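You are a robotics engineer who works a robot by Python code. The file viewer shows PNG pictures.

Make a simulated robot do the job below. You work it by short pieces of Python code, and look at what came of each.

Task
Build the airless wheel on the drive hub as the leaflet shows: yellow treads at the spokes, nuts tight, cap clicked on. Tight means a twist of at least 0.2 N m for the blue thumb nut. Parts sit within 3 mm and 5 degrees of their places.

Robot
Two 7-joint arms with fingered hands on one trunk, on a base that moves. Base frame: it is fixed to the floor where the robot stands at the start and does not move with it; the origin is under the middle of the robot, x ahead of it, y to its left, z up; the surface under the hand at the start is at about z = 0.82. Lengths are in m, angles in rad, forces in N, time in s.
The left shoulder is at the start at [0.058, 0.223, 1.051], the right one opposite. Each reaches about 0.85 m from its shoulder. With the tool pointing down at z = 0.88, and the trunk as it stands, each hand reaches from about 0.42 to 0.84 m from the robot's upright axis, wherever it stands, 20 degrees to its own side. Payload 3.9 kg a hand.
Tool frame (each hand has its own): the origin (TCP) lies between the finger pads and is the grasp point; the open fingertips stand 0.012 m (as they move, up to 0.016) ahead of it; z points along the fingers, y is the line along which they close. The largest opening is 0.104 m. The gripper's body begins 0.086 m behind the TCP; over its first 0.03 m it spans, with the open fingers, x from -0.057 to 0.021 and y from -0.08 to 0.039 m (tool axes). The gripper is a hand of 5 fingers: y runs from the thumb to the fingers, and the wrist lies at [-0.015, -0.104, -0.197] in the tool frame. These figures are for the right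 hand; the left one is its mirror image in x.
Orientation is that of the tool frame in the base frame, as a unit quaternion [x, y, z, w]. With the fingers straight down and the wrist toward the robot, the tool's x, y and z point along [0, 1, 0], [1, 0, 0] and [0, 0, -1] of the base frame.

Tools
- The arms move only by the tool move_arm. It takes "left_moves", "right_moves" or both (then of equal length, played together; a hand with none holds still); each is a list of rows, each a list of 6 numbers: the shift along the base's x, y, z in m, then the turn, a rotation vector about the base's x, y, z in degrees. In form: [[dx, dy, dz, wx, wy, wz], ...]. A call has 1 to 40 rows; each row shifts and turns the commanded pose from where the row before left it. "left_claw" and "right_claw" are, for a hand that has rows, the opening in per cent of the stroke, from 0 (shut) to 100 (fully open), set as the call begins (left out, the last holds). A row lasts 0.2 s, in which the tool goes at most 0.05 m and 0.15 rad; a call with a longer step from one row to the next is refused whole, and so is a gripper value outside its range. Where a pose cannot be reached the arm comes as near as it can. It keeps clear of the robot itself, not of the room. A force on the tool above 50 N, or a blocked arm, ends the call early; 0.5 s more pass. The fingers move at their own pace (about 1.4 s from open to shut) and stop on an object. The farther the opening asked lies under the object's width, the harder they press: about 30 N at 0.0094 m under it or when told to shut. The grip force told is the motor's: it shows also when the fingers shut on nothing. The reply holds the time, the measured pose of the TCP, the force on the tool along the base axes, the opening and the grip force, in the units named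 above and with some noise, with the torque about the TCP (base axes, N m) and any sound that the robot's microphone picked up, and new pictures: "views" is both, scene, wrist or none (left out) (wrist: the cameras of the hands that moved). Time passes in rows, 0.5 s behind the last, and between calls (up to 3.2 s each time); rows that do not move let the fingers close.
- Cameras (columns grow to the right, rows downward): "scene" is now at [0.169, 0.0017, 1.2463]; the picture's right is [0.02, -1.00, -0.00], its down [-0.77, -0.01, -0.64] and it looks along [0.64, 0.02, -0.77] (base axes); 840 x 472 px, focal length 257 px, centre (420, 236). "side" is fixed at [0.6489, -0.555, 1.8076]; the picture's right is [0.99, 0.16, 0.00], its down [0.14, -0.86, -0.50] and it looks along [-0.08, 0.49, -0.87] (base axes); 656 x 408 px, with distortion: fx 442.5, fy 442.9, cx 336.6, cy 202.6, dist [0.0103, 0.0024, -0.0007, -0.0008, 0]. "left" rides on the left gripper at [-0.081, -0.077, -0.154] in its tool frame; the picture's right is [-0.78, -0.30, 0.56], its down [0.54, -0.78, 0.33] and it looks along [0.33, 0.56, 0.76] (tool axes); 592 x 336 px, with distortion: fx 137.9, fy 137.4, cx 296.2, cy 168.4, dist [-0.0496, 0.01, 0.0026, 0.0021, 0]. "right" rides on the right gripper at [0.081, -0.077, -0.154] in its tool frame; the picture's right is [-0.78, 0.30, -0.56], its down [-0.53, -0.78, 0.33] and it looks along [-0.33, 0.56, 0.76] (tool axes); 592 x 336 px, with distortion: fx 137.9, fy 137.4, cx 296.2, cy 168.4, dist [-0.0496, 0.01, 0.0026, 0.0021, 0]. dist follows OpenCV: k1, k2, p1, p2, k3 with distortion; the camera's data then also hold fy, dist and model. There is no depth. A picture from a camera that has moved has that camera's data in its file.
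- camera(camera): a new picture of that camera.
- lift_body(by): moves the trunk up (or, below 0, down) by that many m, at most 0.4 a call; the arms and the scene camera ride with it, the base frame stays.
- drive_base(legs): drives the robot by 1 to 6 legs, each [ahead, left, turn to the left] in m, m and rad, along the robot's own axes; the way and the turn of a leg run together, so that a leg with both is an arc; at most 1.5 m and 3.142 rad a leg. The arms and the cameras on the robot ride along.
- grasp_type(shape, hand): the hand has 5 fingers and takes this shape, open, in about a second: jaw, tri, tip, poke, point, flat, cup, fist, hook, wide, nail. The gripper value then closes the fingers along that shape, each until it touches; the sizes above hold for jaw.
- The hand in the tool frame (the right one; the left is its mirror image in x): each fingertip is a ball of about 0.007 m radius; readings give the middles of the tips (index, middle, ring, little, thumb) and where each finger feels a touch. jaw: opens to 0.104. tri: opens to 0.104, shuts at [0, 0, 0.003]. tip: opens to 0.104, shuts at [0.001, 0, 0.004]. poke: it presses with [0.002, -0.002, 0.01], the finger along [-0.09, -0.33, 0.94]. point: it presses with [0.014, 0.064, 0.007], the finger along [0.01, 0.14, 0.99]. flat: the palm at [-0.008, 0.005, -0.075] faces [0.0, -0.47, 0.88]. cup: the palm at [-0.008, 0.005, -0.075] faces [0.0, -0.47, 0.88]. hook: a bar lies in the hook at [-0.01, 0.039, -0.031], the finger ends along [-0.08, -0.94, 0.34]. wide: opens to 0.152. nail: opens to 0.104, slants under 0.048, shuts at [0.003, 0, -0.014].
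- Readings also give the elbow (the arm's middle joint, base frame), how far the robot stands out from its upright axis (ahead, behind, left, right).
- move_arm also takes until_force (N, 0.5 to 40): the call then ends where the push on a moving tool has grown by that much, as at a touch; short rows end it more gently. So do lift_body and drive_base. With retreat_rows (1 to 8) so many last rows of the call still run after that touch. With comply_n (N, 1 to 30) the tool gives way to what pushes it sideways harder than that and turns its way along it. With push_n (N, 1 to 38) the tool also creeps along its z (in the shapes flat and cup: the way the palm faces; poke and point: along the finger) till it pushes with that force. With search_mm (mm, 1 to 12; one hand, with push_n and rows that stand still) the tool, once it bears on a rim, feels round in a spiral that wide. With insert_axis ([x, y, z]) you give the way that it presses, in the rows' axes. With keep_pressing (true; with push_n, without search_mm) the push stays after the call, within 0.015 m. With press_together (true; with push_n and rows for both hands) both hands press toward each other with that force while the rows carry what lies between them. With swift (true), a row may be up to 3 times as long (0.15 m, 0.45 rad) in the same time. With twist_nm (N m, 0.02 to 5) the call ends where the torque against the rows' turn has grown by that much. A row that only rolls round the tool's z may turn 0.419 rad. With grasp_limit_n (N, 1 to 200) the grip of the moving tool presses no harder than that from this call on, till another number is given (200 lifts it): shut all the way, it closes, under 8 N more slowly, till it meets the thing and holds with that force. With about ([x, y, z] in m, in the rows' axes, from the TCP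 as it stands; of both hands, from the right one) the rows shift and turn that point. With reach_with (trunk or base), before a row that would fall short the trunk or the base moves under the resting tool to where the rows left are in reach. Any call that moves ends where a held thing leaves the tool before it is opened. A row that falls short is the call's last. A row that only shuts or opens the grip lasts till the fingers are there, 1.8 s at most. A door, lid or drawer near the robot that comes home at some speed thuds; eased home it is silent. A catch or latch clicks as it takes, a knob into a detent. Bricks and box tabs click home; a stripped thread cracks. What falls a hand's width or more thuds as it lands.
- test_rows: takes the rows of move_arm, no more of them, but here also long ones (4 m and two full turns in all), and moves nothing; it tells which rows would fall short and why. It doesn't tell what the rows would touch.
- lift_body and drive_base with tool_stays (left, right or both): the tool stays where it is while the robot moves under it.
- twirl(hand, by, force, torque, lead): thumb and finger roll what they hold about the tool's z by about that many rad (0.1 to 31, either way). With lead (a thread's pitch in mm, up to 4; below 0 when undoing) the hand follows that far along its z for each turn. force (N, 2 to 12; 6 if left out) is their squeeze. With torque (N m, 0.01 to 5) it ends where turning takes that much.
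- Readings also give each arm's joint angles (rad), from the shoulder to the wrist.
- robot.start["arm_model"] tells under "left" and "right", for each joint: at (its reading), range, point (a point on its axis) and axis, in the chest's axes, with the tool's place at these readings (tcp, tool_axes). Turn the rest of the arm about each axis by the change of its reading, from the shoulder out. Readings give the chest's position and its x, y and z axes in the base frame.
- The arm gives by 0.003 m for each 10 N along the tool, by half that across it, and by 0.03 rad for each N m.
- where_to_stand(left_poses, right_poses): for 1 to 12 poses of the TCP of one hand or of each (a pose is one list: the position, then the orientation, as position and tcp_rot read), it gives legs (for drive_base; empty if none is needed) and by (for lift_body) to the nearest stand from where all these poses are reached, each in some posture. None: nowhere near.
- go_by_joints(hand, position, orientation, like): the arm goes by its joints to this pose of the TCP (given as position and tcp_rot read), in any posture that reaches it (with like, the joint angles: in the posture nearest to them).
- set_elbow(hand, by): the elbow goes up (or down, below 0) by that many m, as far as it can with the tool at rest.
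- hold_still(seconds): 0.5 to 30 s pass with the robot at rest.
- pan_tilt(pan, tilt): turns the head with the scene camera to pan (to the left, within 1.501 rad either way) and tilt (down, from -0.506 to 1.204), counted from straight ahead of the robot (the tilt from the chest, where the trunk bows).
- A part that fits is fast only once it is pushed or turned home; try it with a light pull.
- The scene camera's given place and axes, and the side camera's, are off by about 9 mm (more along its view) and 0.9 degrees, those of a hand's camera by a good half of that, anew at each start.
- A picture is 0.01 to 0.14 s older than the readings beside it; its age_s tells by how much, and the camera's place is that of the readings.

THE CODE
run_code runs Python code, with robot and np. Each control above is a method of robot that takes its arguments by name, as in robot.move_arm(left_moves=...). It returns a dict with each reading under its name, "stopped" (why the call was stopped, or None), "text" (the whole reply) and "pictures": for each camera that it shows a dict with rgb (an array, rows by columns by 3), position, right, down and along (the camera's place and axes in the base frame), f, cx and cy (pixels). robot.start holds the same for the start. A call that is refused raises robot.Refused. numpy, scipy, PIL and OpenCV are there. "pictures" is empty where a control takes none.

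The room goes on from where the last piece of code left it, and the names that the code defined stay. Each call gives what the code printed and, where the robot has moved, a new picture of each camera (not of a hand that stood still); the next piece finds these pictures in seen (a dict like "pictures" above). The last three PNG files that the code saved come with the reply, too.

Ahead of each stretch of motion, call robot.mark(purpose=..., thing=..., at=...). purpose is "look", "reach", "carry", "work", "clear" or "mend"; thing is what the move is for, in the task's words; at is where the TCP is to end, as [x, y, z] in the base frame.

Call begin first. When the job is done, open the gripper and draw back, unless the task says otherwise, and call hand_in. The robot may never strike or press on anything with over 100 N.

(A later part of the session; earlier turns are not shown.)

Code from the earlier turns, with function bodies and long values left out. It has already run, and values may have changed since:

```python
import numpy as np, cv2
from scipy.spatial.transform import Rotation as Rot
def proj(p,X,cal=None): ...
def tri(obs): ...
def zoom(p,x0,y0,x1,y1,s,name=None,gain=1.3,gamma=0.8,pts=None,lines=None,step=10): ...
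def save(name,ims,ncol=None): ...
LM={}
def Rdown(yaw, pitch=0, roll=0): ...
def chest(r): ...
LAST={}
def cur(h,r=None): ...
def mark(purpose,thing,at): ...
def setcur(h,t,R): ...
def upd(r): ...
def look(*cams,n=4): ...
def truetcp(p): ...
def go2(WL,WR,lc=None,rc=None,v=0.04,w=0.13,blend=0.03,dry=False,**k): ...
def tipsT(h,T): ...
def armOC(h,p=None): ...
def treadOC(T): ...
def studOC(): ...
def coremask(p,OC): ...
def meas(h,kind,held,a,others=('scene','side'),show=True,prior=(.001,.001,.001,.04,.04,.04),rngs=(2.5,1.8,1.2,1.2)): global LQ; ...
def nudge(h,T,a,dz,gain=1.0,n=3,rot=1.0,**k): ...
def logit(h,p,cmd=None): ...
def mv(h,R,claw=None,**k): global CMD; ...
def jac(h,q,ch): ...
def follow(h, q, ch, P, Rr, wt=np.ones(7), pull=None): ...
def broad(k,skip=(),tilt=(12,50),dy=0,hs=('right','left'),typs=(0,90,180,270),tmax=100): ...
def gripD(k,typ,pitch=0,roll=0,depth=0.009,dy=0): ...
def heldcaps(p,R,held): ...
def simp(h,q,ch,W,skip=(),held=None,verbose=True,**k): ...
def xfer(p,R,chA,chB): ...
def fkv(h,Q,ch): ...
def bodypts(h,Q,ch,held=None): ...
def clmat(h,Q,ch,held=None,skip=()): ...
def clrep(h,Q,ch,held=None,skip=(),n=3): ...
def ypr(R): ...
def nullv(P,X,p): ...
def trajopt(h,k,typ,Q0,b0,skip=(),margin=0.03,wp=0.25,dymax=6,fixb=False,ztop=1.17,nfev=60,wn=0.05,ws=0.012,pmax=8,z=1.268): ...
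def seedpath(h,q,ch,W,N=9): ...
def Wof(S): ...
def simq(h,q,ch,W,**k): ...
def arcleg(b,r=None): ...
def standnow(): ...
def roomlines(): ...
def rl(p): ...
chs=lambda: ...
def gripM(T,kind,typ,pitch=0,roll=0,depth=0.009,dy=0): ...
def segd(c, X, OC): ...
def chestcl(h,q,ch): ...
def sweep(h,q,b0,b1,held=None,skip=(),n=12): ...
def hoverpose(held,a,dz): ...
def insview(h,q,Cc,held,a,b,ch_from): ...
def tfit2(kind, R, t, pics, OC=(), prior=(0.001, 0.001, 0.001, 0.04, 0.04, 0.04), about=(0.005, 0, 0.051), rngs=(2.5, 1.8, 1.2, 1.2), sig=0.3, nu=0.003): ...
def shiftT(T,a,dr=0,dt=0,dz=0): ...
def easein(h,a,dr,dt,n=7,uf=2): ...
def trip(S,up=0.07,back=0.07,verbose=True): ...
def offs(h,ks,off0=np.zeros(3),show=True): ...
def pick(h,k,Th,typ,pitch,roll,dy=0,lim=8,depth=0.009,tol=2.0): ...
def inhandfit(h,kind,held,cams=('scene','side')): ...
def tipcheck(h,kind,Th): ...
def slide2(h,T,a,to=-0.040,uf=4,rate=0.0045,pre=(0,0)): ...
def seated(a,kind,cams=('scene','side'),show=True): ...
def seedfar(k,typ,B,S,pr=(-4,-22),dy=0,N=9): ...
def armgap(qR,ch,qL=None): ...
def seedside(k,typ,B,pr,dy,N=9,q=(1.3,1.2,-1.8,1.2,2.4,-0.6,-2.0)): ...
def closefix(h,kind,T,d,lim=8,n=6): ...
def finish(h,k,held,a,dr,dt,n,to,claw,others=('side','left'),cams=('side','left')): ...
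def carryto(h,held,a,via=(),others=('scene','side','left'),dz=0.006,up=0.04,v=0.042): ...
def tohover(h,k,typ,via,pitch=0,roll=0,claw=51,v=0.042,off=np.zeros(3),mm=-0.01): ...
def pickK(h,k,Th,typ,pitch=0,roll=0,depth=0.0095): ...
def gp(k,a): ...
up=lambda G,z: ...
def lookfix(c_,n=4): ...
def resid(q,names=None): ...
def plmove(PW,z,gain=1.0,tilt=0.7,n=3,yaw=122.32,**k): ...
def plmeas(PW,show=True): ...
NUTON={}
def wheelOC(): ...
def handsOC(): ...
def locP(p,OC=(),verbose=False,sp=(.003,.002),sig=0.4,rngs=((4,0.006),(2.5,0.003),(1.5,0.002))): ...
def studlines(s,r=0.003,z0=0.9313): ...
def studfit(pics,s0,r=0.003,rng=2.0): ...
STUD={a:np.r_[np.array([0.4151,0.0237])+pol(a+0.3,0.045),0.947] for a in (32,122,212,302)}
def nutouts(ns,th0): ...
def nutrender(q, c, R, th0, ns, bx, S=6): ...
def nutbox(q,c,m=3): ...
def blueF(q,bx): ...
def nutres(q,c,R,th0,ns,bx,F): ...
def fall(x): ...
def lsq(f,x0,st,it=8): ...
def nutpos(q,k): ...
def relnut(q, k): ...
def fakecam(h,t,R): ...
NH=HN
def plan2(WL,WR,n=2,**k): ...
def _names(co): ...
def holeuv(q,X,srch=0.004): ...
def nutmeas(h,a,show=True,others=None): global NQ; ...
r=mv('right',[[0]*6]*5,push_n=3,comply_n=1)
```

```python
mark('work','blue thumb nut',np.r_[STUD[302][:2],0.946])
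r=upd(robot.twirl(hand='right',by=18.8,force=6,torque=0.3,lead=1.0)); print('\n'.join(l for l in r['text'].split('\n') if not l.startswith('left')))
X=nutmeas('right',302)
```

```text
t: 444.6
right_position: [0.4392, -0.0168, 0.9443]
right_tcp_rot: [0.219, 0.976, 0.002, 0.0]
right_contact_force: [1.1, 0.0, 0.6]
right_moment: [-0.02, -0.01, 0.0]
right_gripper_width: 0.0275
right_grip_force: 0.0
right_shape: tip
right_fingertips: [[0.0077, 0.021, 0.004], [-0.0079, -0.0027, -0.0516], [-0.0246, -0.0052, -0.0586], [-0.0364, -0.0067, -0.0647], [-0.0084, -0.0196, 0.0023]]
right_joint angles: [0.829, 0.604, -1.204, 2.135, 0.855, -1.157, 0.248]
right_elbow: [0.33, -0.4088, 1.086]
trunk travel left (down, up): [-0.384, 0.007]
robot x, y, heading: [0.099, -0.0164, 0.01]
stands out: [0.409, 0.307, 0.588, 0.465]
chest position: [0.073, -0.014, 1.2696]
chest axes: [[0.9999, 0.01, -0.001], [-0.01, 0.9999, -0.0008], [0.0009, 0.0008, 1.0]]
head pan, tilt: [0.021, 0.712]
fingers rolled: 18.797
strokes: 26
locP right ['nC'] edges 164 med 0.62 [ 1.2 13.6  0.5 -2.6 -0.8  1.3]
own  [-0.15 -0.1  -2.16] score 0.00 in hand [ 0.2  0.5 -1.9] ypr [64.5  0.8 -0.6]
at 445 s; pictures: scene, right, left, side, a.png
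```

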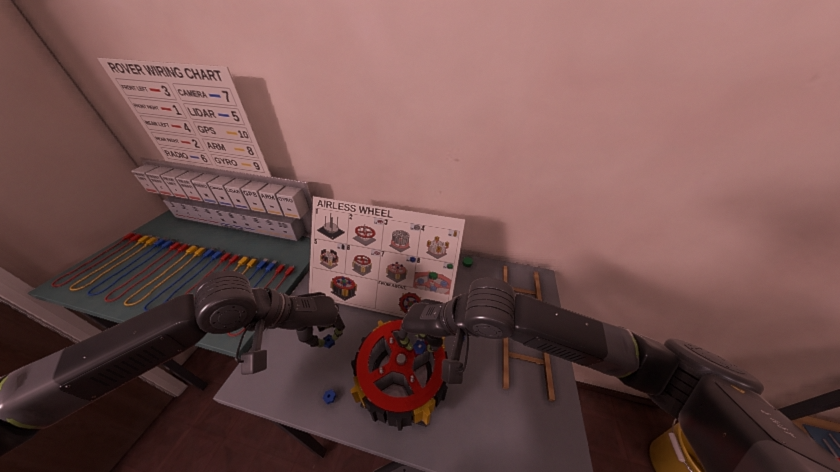

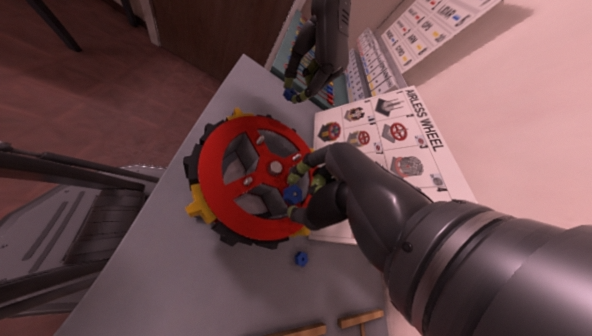

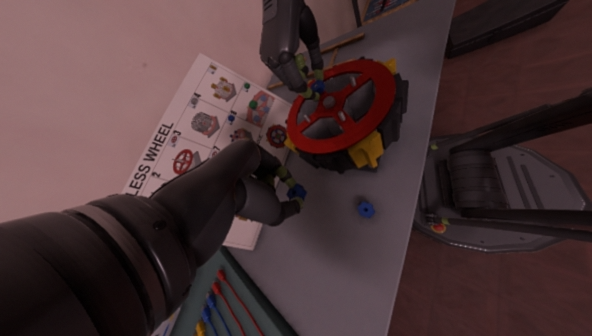

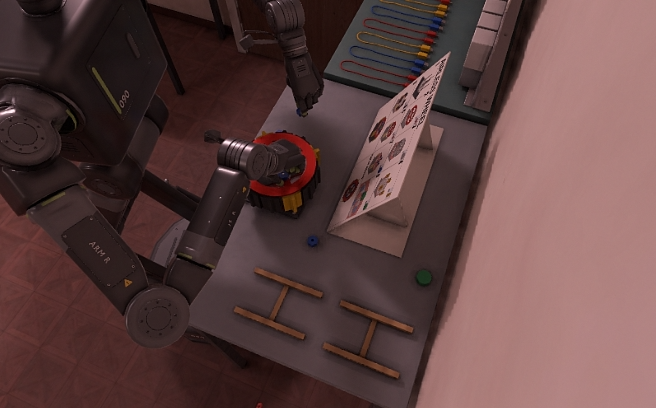

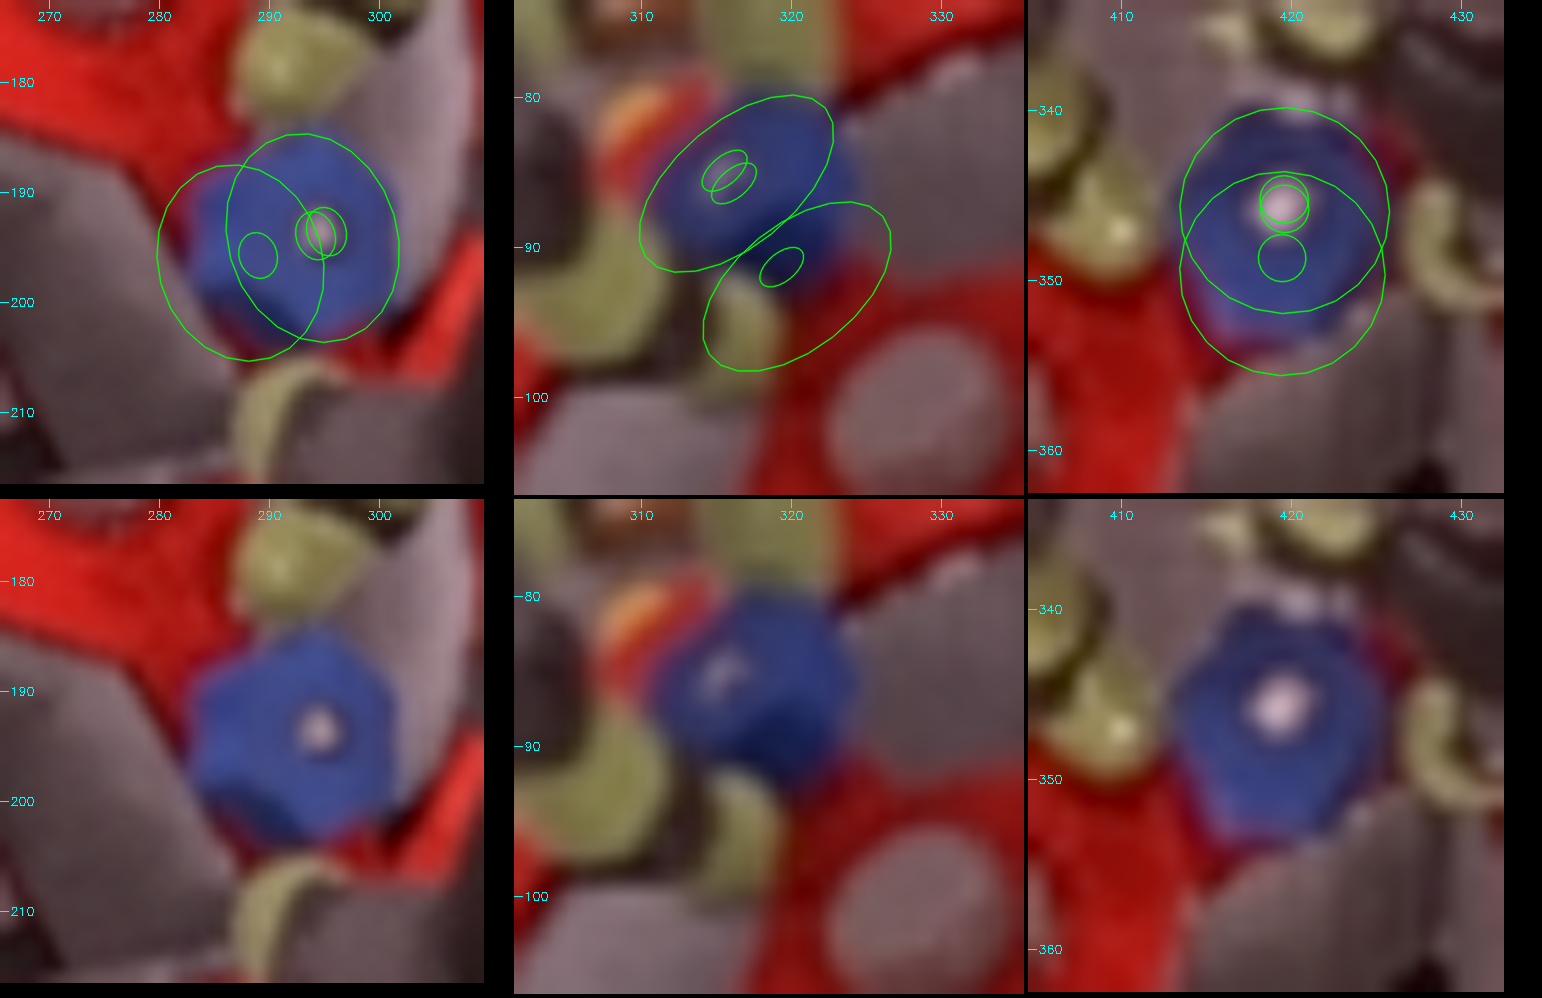

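```python
ph,po,s_=NQ; tl,Rl=cur('left'); sd=look('side'); locP(sd,handsOC())
ims=[]
for q,w in ((po,30),(ph,22),(s_,20),(sd,16)):
    u=proj(q,tl); ims.append(zoom(q,u[0]-w,u[1]-w,u[0]+w,u[1]+w,int(330/w),gain=2.3))
save('a.png',ims,2); print({k:v for k,v in LAST.items() if k.startswith('left')})
```

```text
{'left_position': array([0.4452, 0.1808, 0.95  ]), 'left_tcp_rot': array([0.9604, 0.2787, 0.0031, 0.0001]), 'left_contact_force': [0.0, -0.4, 0.2], 'left_moment': [-0.02, 0.02, -0.01], 'left_gripper_width': 0.0185, 'left_grip_force': 6.0, 'left_shape': 'tip', 'left_fingertips': [[0.0002, 0.0143, 0.003], [0.0081, -0.0021, -0.0588], [0.0259, -0.0037, -0.0659], [0.0366, -0.0059, -0.0701], [0.0008, -0.0147, 0.002]], 'left_joint angles': [0.478, 1.107, -0.75, 2.204, 1.197, -1.002, -0.154], 'left_elbow': [0.194, 0.4964, 1.1367], 'left_mean force': [0.19, -0.19, 0.01], "left joints allow a turn about the tool's z of": [3.491, -1.571], 'left_touch': [[-0.0011, 0.0136, 0.0031], None, None, None, [0.0005, -0.0119, 0.0021]]}
at 445 s; pictures: a.png
```

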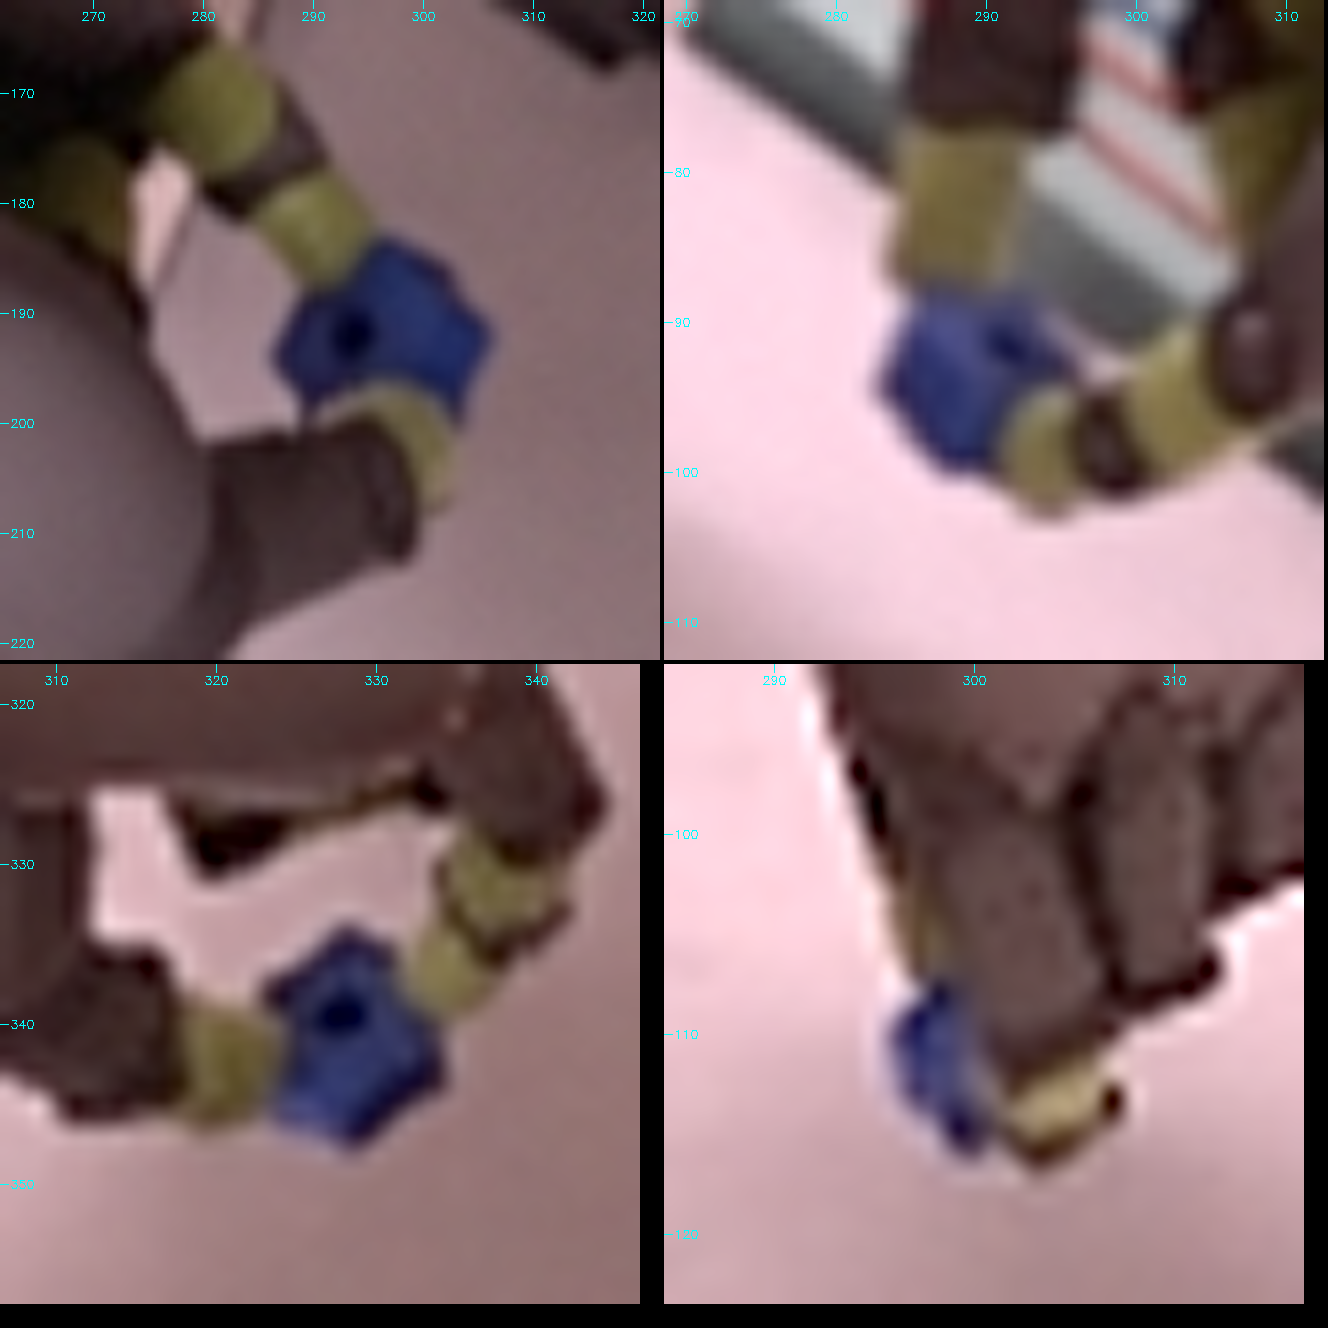

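```python
def nutmask(q,bx):
    I=q['rgb'][bx[1]:bx[3],bx[0]:bx[2]].astype(float); g=(I[...,1]-I[...,2])/(I.mean(2)+10)>0.12
    return ~(cv2.dilate(g.astype(np.uint8),np.ones((3,3),np.uint8))>0)
def alphaF(q,bx):
    I=q['rgb'][bx[1]:bx[3],bx[0]:bx[2]].astype(float); return I
def nutres2(q,c,R,th0,ns,bx,I,M):
    L=nutrender(q,c,R,th0,ns,bx).reshape(-1,3); M=M.ravel(); A=np.c_[L,1-L.sum(1)][M]; Y=I.reshape(-1,3)[M]
    F=np.c_[Y[:,2]-0.92*Y[:,0],0.35*Y[:,2]]
    k=np.linalg.lstsq(A,F,rcond=None)[0]; e=(A@k-F)/max(k[0,0]-k[3,0],10); return (e/np.sqrt(1+(e/0.25)**2)).ravel()
def nutfit(V,c0,R0,th0,ns,keys=(),show='b.png',it=10):
    B=[nutbox(q,c0,2) for q in V]; I=[alphaF(q,b) for q,b in zip(V,B)]; M=[nutmask(q,b) for q,b in zip(V,B)]
    def un(x):
        R=Rot.from_rotvec([x[3],x[4],0]).as_matrix()@R0; n2=dict(ns); n2.update({k:ns[k]+v for k,v in zip(keys,x[6:])}); return c0+x[:3]+(R-R0)@[0,0,0.006],R,th0+x[5],n2
    f=lambda x:np.r_[np.concatenate([nutres2(q,*un(x),b,i,m) for q,b,i,m in zip(V,B,I,M)]),x[:3]/0.01]
    x,r=lsq(f,np.zeros(6+len(keys)),[3e-4]*3+[0.03]*3+[4e-4]*len(keys),it=it); c,R,th,n2=un(x)
    print('nut',c,'tilt',np.degrees(R[:2,2]).round(1),'lobe %.0f'%np.degrees(th),{k:round(n2[k]*1000,1) for k in keys},'rms %.3f'%r.std())
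    if show:
        o=nutouts(n2,th); o=np.r_[o,o[:1]]; ims=[]
        for q,b in zip(V,B):
            ims.append(zoom(q,b[0]-4,b[1]-4,b[2]+4,b[3]+4,int(450/(b[2]-b[0]+8)),gain=2.3,lines=[proj(q,c+np.c_[o*s_,np.full(len(o),z)]@R.T) for s_,z in((1,0),(1,-n2['hh']),(0.25,0))]))
        save(show,ims)
    return c,R,th,n2
NUTS=dict(r0=0.012,a=0.001,hh=0.013,rc=0.004,H=0.005,rh=0.003)
c0=tl+Rl@NH['left']; uvs=[(q,holeuv(q,c0,0.005)) for q in (po,s_,ph)]; print([round(u[1][1],2) for u in uvs]); c1=tri([(q,u[0]) for q,u in uvs if u[1]>0.7]); print(c0,c1)
res_=nutfit((po,ph,s_),c1,np.eye(3),np.radians(46.5-20),NUTS,keys=('hh','r0','a'))
```

```text
[np.float32(0.87), np.float32(0.9), np.float32(0.74)]
[0.4455 0.1801 0.9513] [0.4451 0.1804 0.9495]
nut [0.4431 0.1802 0.9479] tilt [-12.    1.8] lobe 14 {'hh': np.float64(10.1), 'r0': np.float64(11.5), 'a': np.float64(0.9)} rms 0.121
at 445 s; pictures: b.png
```

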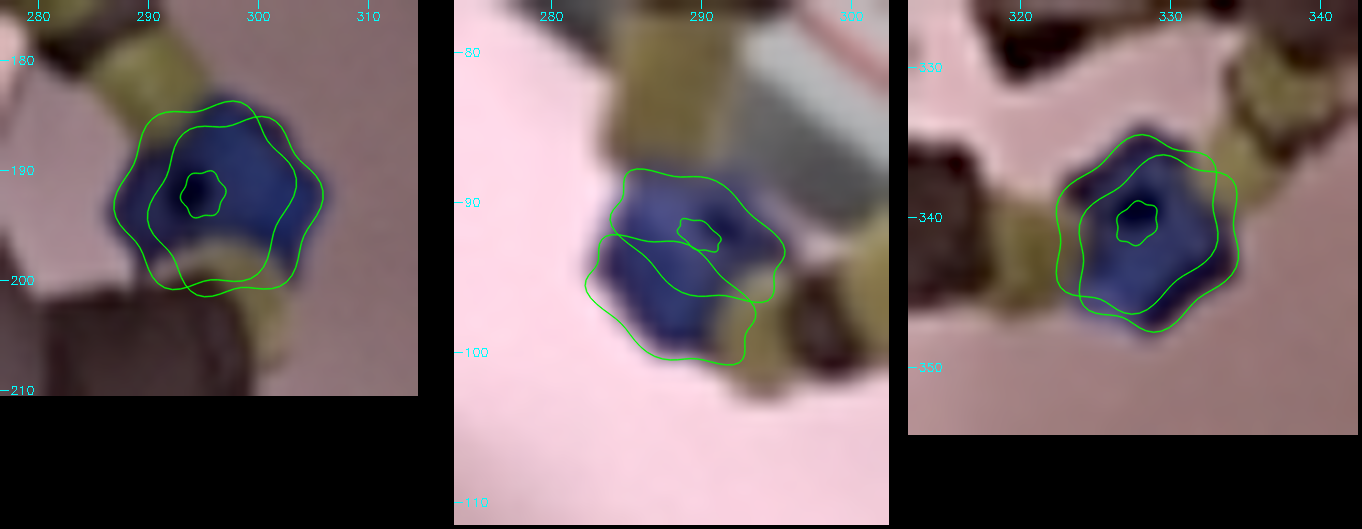

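```python
NUTON[302]=0.947
setcur('right',*truetcp(ph)); setcur('left',*truetcp(po)); tR,RR=cur('right'); tL,RL=cur('left')
NH['left']=RL.T@(c1-tL); print(NH['left'])
hC=np.r_[LM['nC'][:2]+[-0.002,-0.002],0.885]
WR=[(tR+[0,0,0.04],RR),(np.r_[0.505,-0.125,0.975],Rdown(65)),(hC+[0,0,0.03],Rdown(65)),(hC,Rdown(65))]
hv=np.r_[STUD[122][:2],0.971]
WL=[(np.r_[0.435,0.17,0.985],Rdown(-60)),(hv+[0.002,0.012,0.014],Rdown(-68)),(hv,Rdown(-68))]
plan2(WL,WR,v=0.035); go2(WL,WR,v=0.035,dry=True)
Q=simq('right',LAST['right_joint angles'],chest(LAST),[cur('right')]+WR+[(np.r_[LM['nC'][:2],0.834],Rdown(65))]); m=clrep('right',Q[-2:],chest(LAST),n=4)
```

```text
[-0.0003  0.0003  0.0005]
[0.432 0.081 0.943] ypr [64.  1. -1.] [ 0.82  0.6  -1.21  2.13  0.84 -1.15  0.25] [(-19, 'wheel', 'index2'), (0, 'wheel', 'thumb2')]
[0.432 0.081 0.956] ypr [64.  1. -1.] [ 0.85  0.6  -1.19  2.15  0.86 -1.17  0.26] [(-5, 'wheel', 'index2'), (9, 'wheel', 'thumb2')]
[0.441 0.072 0.979] ypr [65.  1. -1.] [ 0.89  0.63 -1.16  2.16  0.94 -1.2   0.25] [(17, 'wheel', 'index2'), (30, 'wheel', 'thumb2')]
[0.464 0.047 0.98 ] ypr [65.  0. -0.] [ 0.9   0.71 -1.13  2.13  1.04 -1.15  0.15] [(30, 'wheel', 'index2'), (37, 'wheel', 'thumb2')]
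[0.487 0.023 0.978] ypr [65.  0. -0.] [ 0.9   0.78 -1.1   2.09  1.13 -1.11  0.04] [(36, 'wheel', 'index2'), (49, 'wheel', 'thumb2')]
[ 0.51  -0.001  0.973] ypr [65.  0. -0.] [ 0.9   0.84 -1.08  2.02  1.22 -1.07 -0.08] [(44, 'wheel', 'index2'), (72, 'wheel', 'index')]
[ 0.528 -0.01   0.947] ypr [65. -0. -0.] [ 0.87  0.84 -1.1   1.94  1.24 -1.02 -0.18] [(47, 'wheel', 'index2'), (58, 'wheel', 'index')]
[ 0.534 -0.008  0.917] ypr [65. -0. -0.] [ 0.83  0.81 -1.12  1.87  1.21 -0.96 -0.23] [(43, 'leaf', 'curl'), (44, 'wheel', 'index')]
[ 0.536 -0.007  0.896] ypr [65. -0. -0.] [ 0.8   0.79 -1.13  1.82  1.2  -0.92 -0.27] [(34, 'leaf', 'curl'), (36, 'leaf', 'index2')]
[ 0.537 -0.007  0.885] ypr [65. -0. -0.] [ 0.79  0.79 -1.14  1.8   1.19 -0.9  -0.28] [(31, 'leaf', 'index2'), (31, 'leaf', 'curl')]
chest 0.096
[0.395 0.274 0.95 ] ypr [-58.   0.   0.] [ 0.48  1.1  -0.75  2.19  1.2  -1.   -0.16] [(25, 'wheel', 'index2'), (46, 'wheel', 'index')]
[0.393 0.269 0.961] ypr [-58.   0.   0.] [ 0.5   1.1  -0.74  2.22  1.22 -1.03 -0.15] [(28, 'wheel', 'index2'), (56, 'wheel', 'index')]
[0.387 0.255 0.979] ypr [-60.   0.   0.] [ 0.54  1.09 -0.74  2.26  1.24 -1.09 -0.12] [(38, 'wheel', 'index2'), (66, 'wheel', 'thumb2')]
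[0.381 0.227 0.985] ypr [-63.  -0.   0.] [ 0.58  1.02 -0.77  2.31  1.2  -1.15 -0.07] [(41, 'wheel', 'index2'), (53, 'wheel', 'thumb2')]
[0.375 0.198 0.985] ypr [-65.  -0.   0.] [ 0.6   0.94 -0.81  2.34  1.14 -1.2  -0.02] [(24, 'wheel', 'index2'), (43, 'wheel', 'thumb2')]
[0.37  0.17  0.983] ypr [-67.  -0.   0.] [ 0.62  0.86 -0.85  2.36  1.08 -1.25  0.02] [(21, 'wheel', 'index2'), (40, 'wheel', 'thumb2')]
[0.369 0.154 0.976] ypr [-68.  -0.   0.] [ 0.61  0.81 -0.89  2.36  1.03 -1.26  0.04] [(14, 'wheel', 'index2'), (31, 'wheel', 'thumb2')]
[0.368 0.146 0.971] ypr [-68.  -0.   0.] [ 0.61  0.78 -0.91  2.35  1.   -1.27  0.05] [(9, 'wheel', 'index2'), (23, 'wheel', 'thumb2')]
chest 0.055
hand gap [0.084 0.084 0.079 0.077 0.108 0.108 0.119 0.102 0.135 0.157 0.145 0.146 0.151 0.151 0.149]
every row is in reach
left fingertips at the last pose, as now bent (base frame): [[0.394, 0.046, 0.968], [0.397, 0.064, 1.03], [0.413, 0.072, 1.037], [0.422, 0.078, 1.042], [0.384, 0.073, 0.969]]
right fingertips at the last pose, as now bent (base frame): [[0.523, -0.104, 0.882], [0.528, -0.132, 0.937], [0.543, -0.141, 0.945], [0.552, -0.146, 0.951], [0.521, -0.148, 0.883]]
[ 0.538 -0.005  0.845] ypr [65. -0. -0.] [ 0.74  0.75 -1.17  1.71  1.17 -0.83 -0.34] [(10, 'leaf', 'index2'), (17, 'table', 'thumb2'), (18, 'leaf', 'curl'), (18, 'table', 'index2')]
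[ 0.538 -0.005  0.834] ypr [65. -0. -0.] [ 0.73  0.74 -1.17  1.68  1.17 -0.81 -0.36] [(5, 'leaf', 'index2'), (6, 'table', 'thumb2'), (7, 'table', 'index2'), (14, 'leaf', 'curl')]
at 445 s; pictures: scene, side
```

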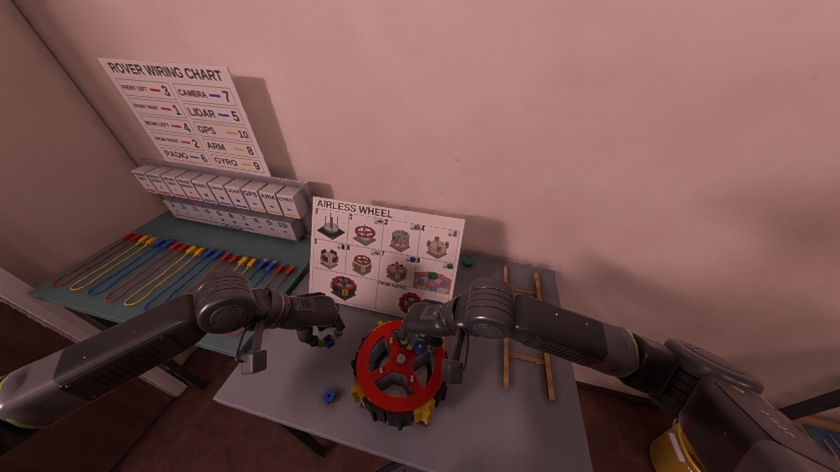

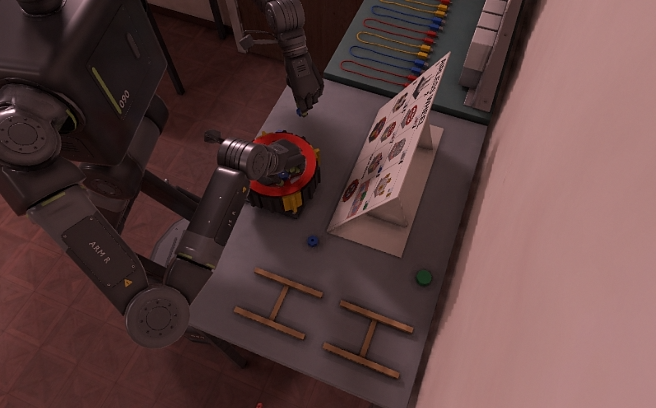

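```python
WR=[(tR+[0,0,0.045],RR),(np.r_[0.505,-0.125,0.975],Rdown(70)),(hC+[0,0,0.03],Rdown(72)),(hC,Rdown(72))]
mark('carry','blue thumb nut',hv)
r=go2(WL,WR,rc=36,v=0.032)
X=nutmeas('left',122)
```

```text
t 447.7 stopped: None
  left [0.3883 0.0599 0.9715] (raw-) [ 1.1  0.  -0.7] yaw -67.8 z [-0.004  0.005 -1.   ] F [-0.6, -0.6, -0.5] M [0.02, -0.06, 0.0] w 0.0185 g 5.7 
    q [0.606, 0.787, -0.911, 2.367, 0.988, -1.274, 0.063] elb [0.2547, 0.4279, 1.0743]
  right [ 0.5216 -0.1247  0.8861] (raw-) [ 0.4 -1.8  1. ] yaw 72.2 z [-0.006 -0.003 -1.   ] F [-0.2, 0.1, 0.4] M [0.02, 0.0, 0.0] w 0.0376 g 0.1 
    q [0.798, 0.77, -1.121, 1.763, 1.306, -0.956, -0.466] elb [0.2988, -0.4485, 1.103]
  * left_touch [[-0.001, 0.0125, 0.0027], None, None, None, [0.0003, -0.0117, 0.0018]]
    err left [-2.7245 -1.8742  0.5064] [0.27 0.24 0.15]
    err right [-0.6489 -0.6186  1.1102] [-0.17  0.37  0.22]
locP left ['nB'] edges 122 med 0.39 [-0.5 -1.2  1.  -0.7  1.8  0.8]
own  [-1.99  0.03 23.36] score 0.84 in hand [-0.6 -0.7  0.5] ypr [-67.9  -0.3  -0. ]
  scene [-1.27  0.12 23.36] 0.73 tri [-1.34  0.02 22.85]
at 448 s; pictures: scene, right, left, side, a.png
```

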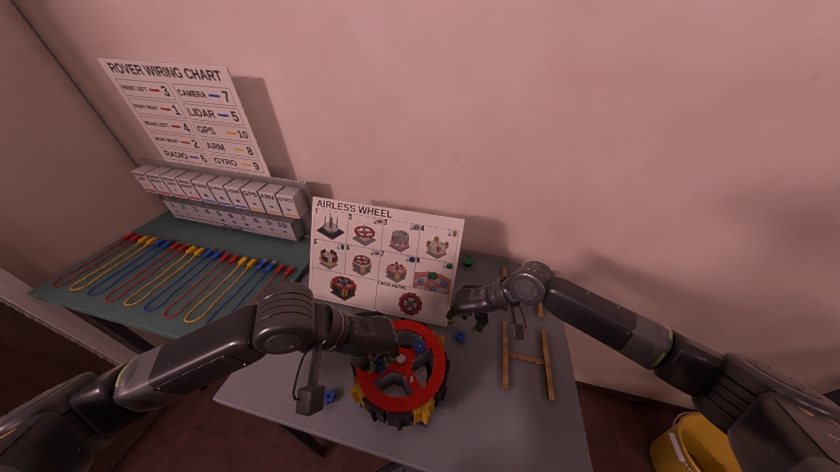

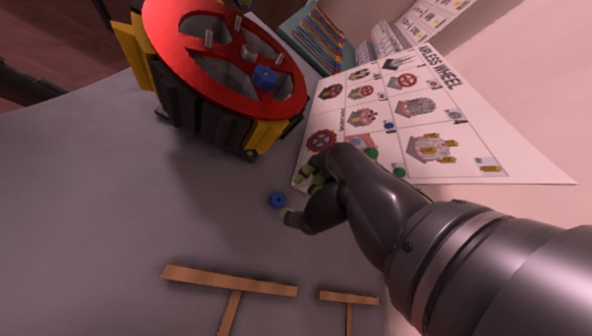

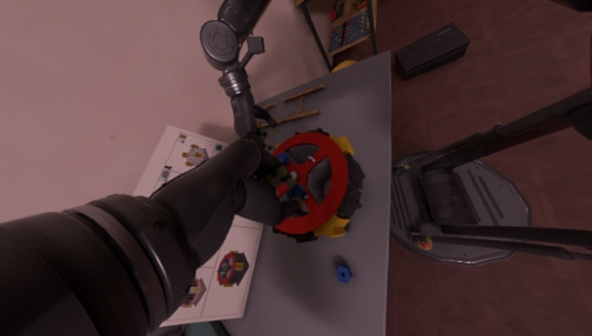

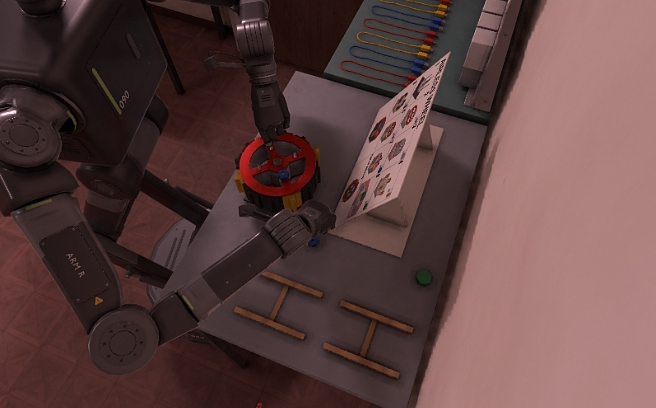

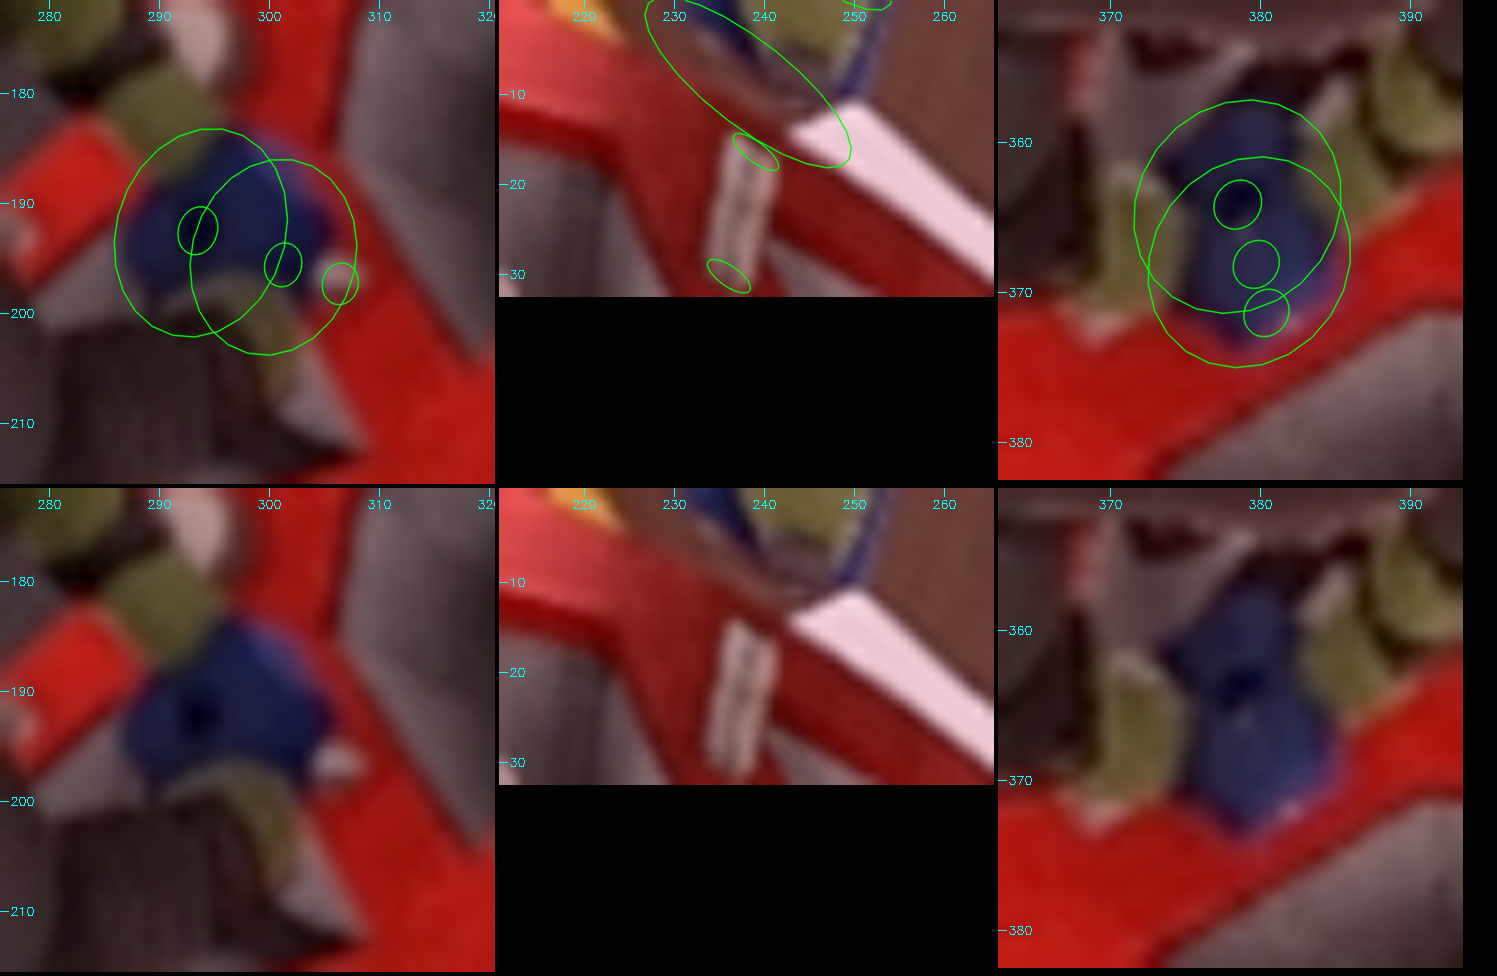

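```python
mark('carry','blue thumb nut',np.r_[STUD[122][:2],0.965])
r=mv('left',[[0.0007,0,-0.0027,0,0,0]]*2,until_force=2)
X=nutmeas('left',122)
q=NQ[1]; u=proj(q,STUD[302]-[0,0,0.007]); th=np.linspace(0,2*np.pi,25); ci=np.c_[np.cos(th),np.sin(th),0*th]
save('b.png',[zoom(q,u[0]-24,u[1]-24,u[0]+24,u[1]+24,14,gain=2,lines=ll) for ll in (None,[proj(q,np.r_[STUD[302][:2],z]+ci*r_) for z,r_ in((0.947,0.0125),(0.947,0.003),(0.9317,0.0125))])])
```

```text
t 448.5 stopped: None
  left [0.3913 0.0593 0.9662] (raw-) [0.2 0.6 0. ] yaw -67.9 z [-0.005  0.006 -1.   ] F [0.3, -0.2, -0.5] M [0.02, -0.01, 0.01] w 0.0185 g 6.1 
    q [0.597, 0.785, -0.918, 2.353, 0.981, -1.262, 0.051] elb [0.2549, 0.429, 1.0776]
  * left_touch [[-0.0008, 0.0131, 0.0032], None, None, None, [-0.0004, -0.0117, 0.0018]]
locP left ['nB'] edges 122 med 0.46 [-0.1 -1.   0.5  0.2  2.4  0.3]
own  [ 0.19  0.32 17.73] score 0.81 in hand [-0.4 -0.8  0.5] ypr [-67.9  -0.4  -0.1]
  scene [ 0.77 -0.45 17.73] 0.76 tri [ 1.52 -0.18 15.83]
at 448 s; pictures: scene, left, side, a.png, b.png
```

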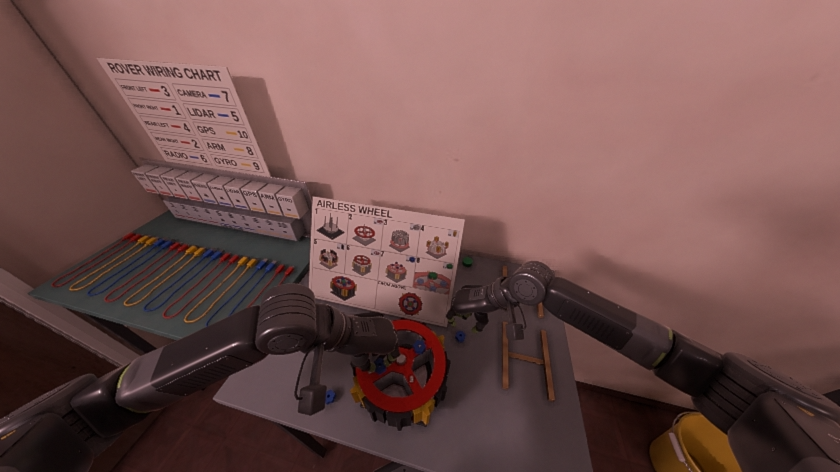

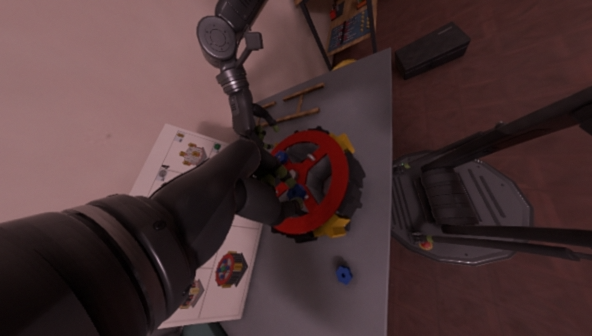

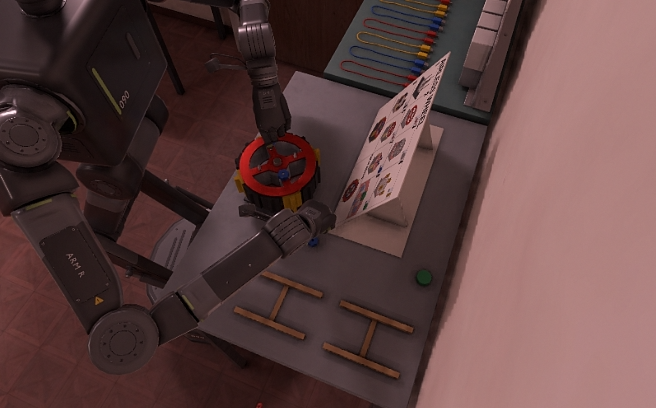

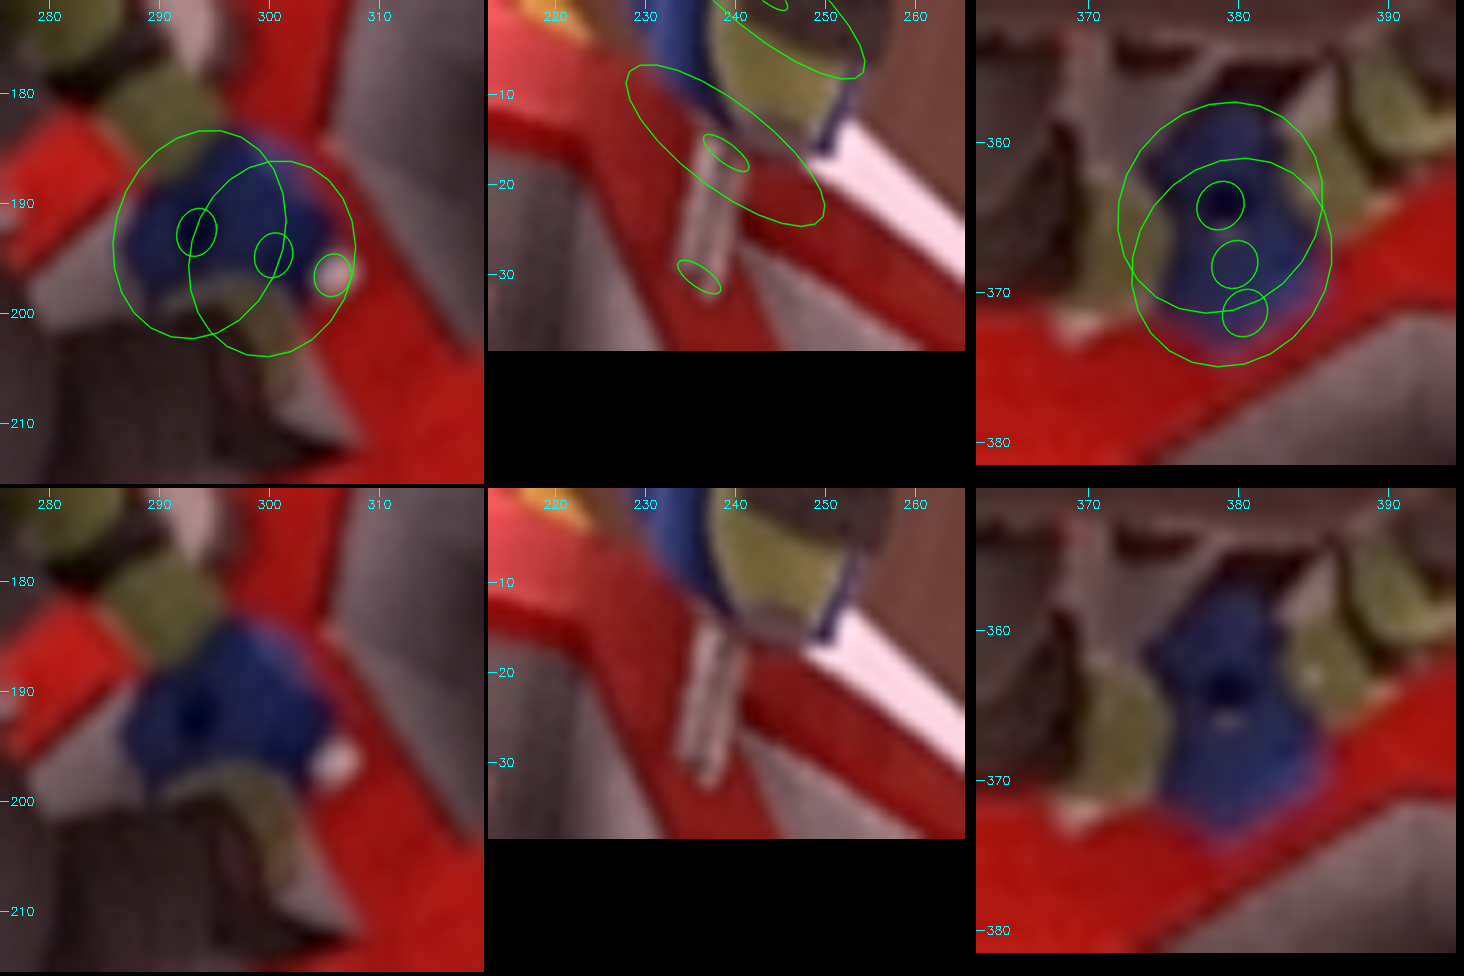

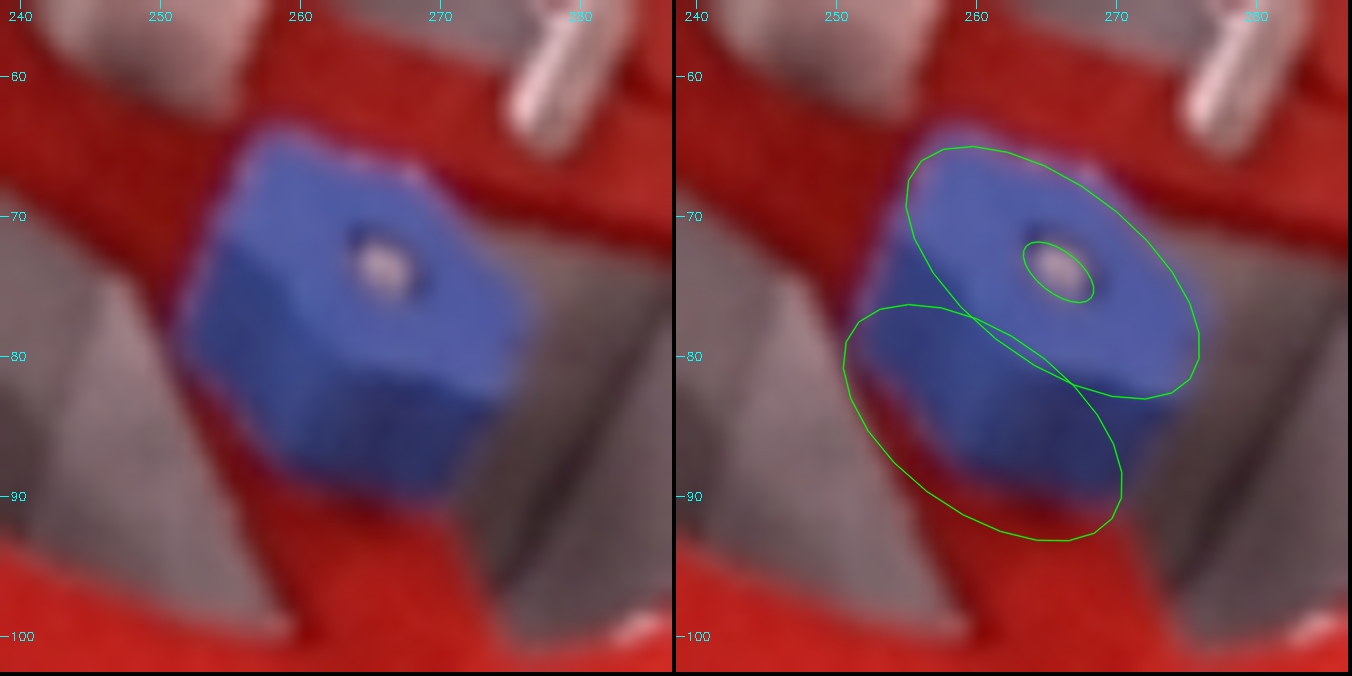

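```python
mark('work','blue thumb nut',np.r_[STUD[122][:2],0.951])
r=mv('left',[[-0.0003,0,-0.002,0,0,0]]+[[0,0,-0.0015,0,0,0]]*6+[[0,0,-0.001,0,0,0]]*6,until_force=3)
X=nutmeas('left',122)
```

```text
t 451.7 stopped: stopped in row 13 (left hand): the force on the tool changed by as much as was asked; the commanded pose now lies on the row's line, as far along as the tool got
  left [0.3906 0.0596 0.9514] (raw-) [ 0.2  0.7 -0.9] yaw -67.8 z [-0.003  0.003 -1.   ] F [0.4, 0.5, 1.6] M [-0.01, -0.03, 0.0] w 0.0186 g 5.6 
    q [0.565, 0.789, -0.934, 2.332, 0.948, -1.227, 0.03] elb [0.2479, 0.431, 1.0694]
  * left_touch [[-0.0013, 0.0138, 0.003], None, None, None, [0.0008, -0.0117, 0.0023]]
locP left ['nB'] edges 109 med 0.41 [-0.3 -1.6  1.3 -0.1  2.1  0.9]
own  [0.43 0.98 2.8 ] score 0.85 in hand [ 0.2 -1.6  0.5] ypr [-67.8  -0.2   0. ]
at 452 s; pictures: scene, left, side, a.png
```

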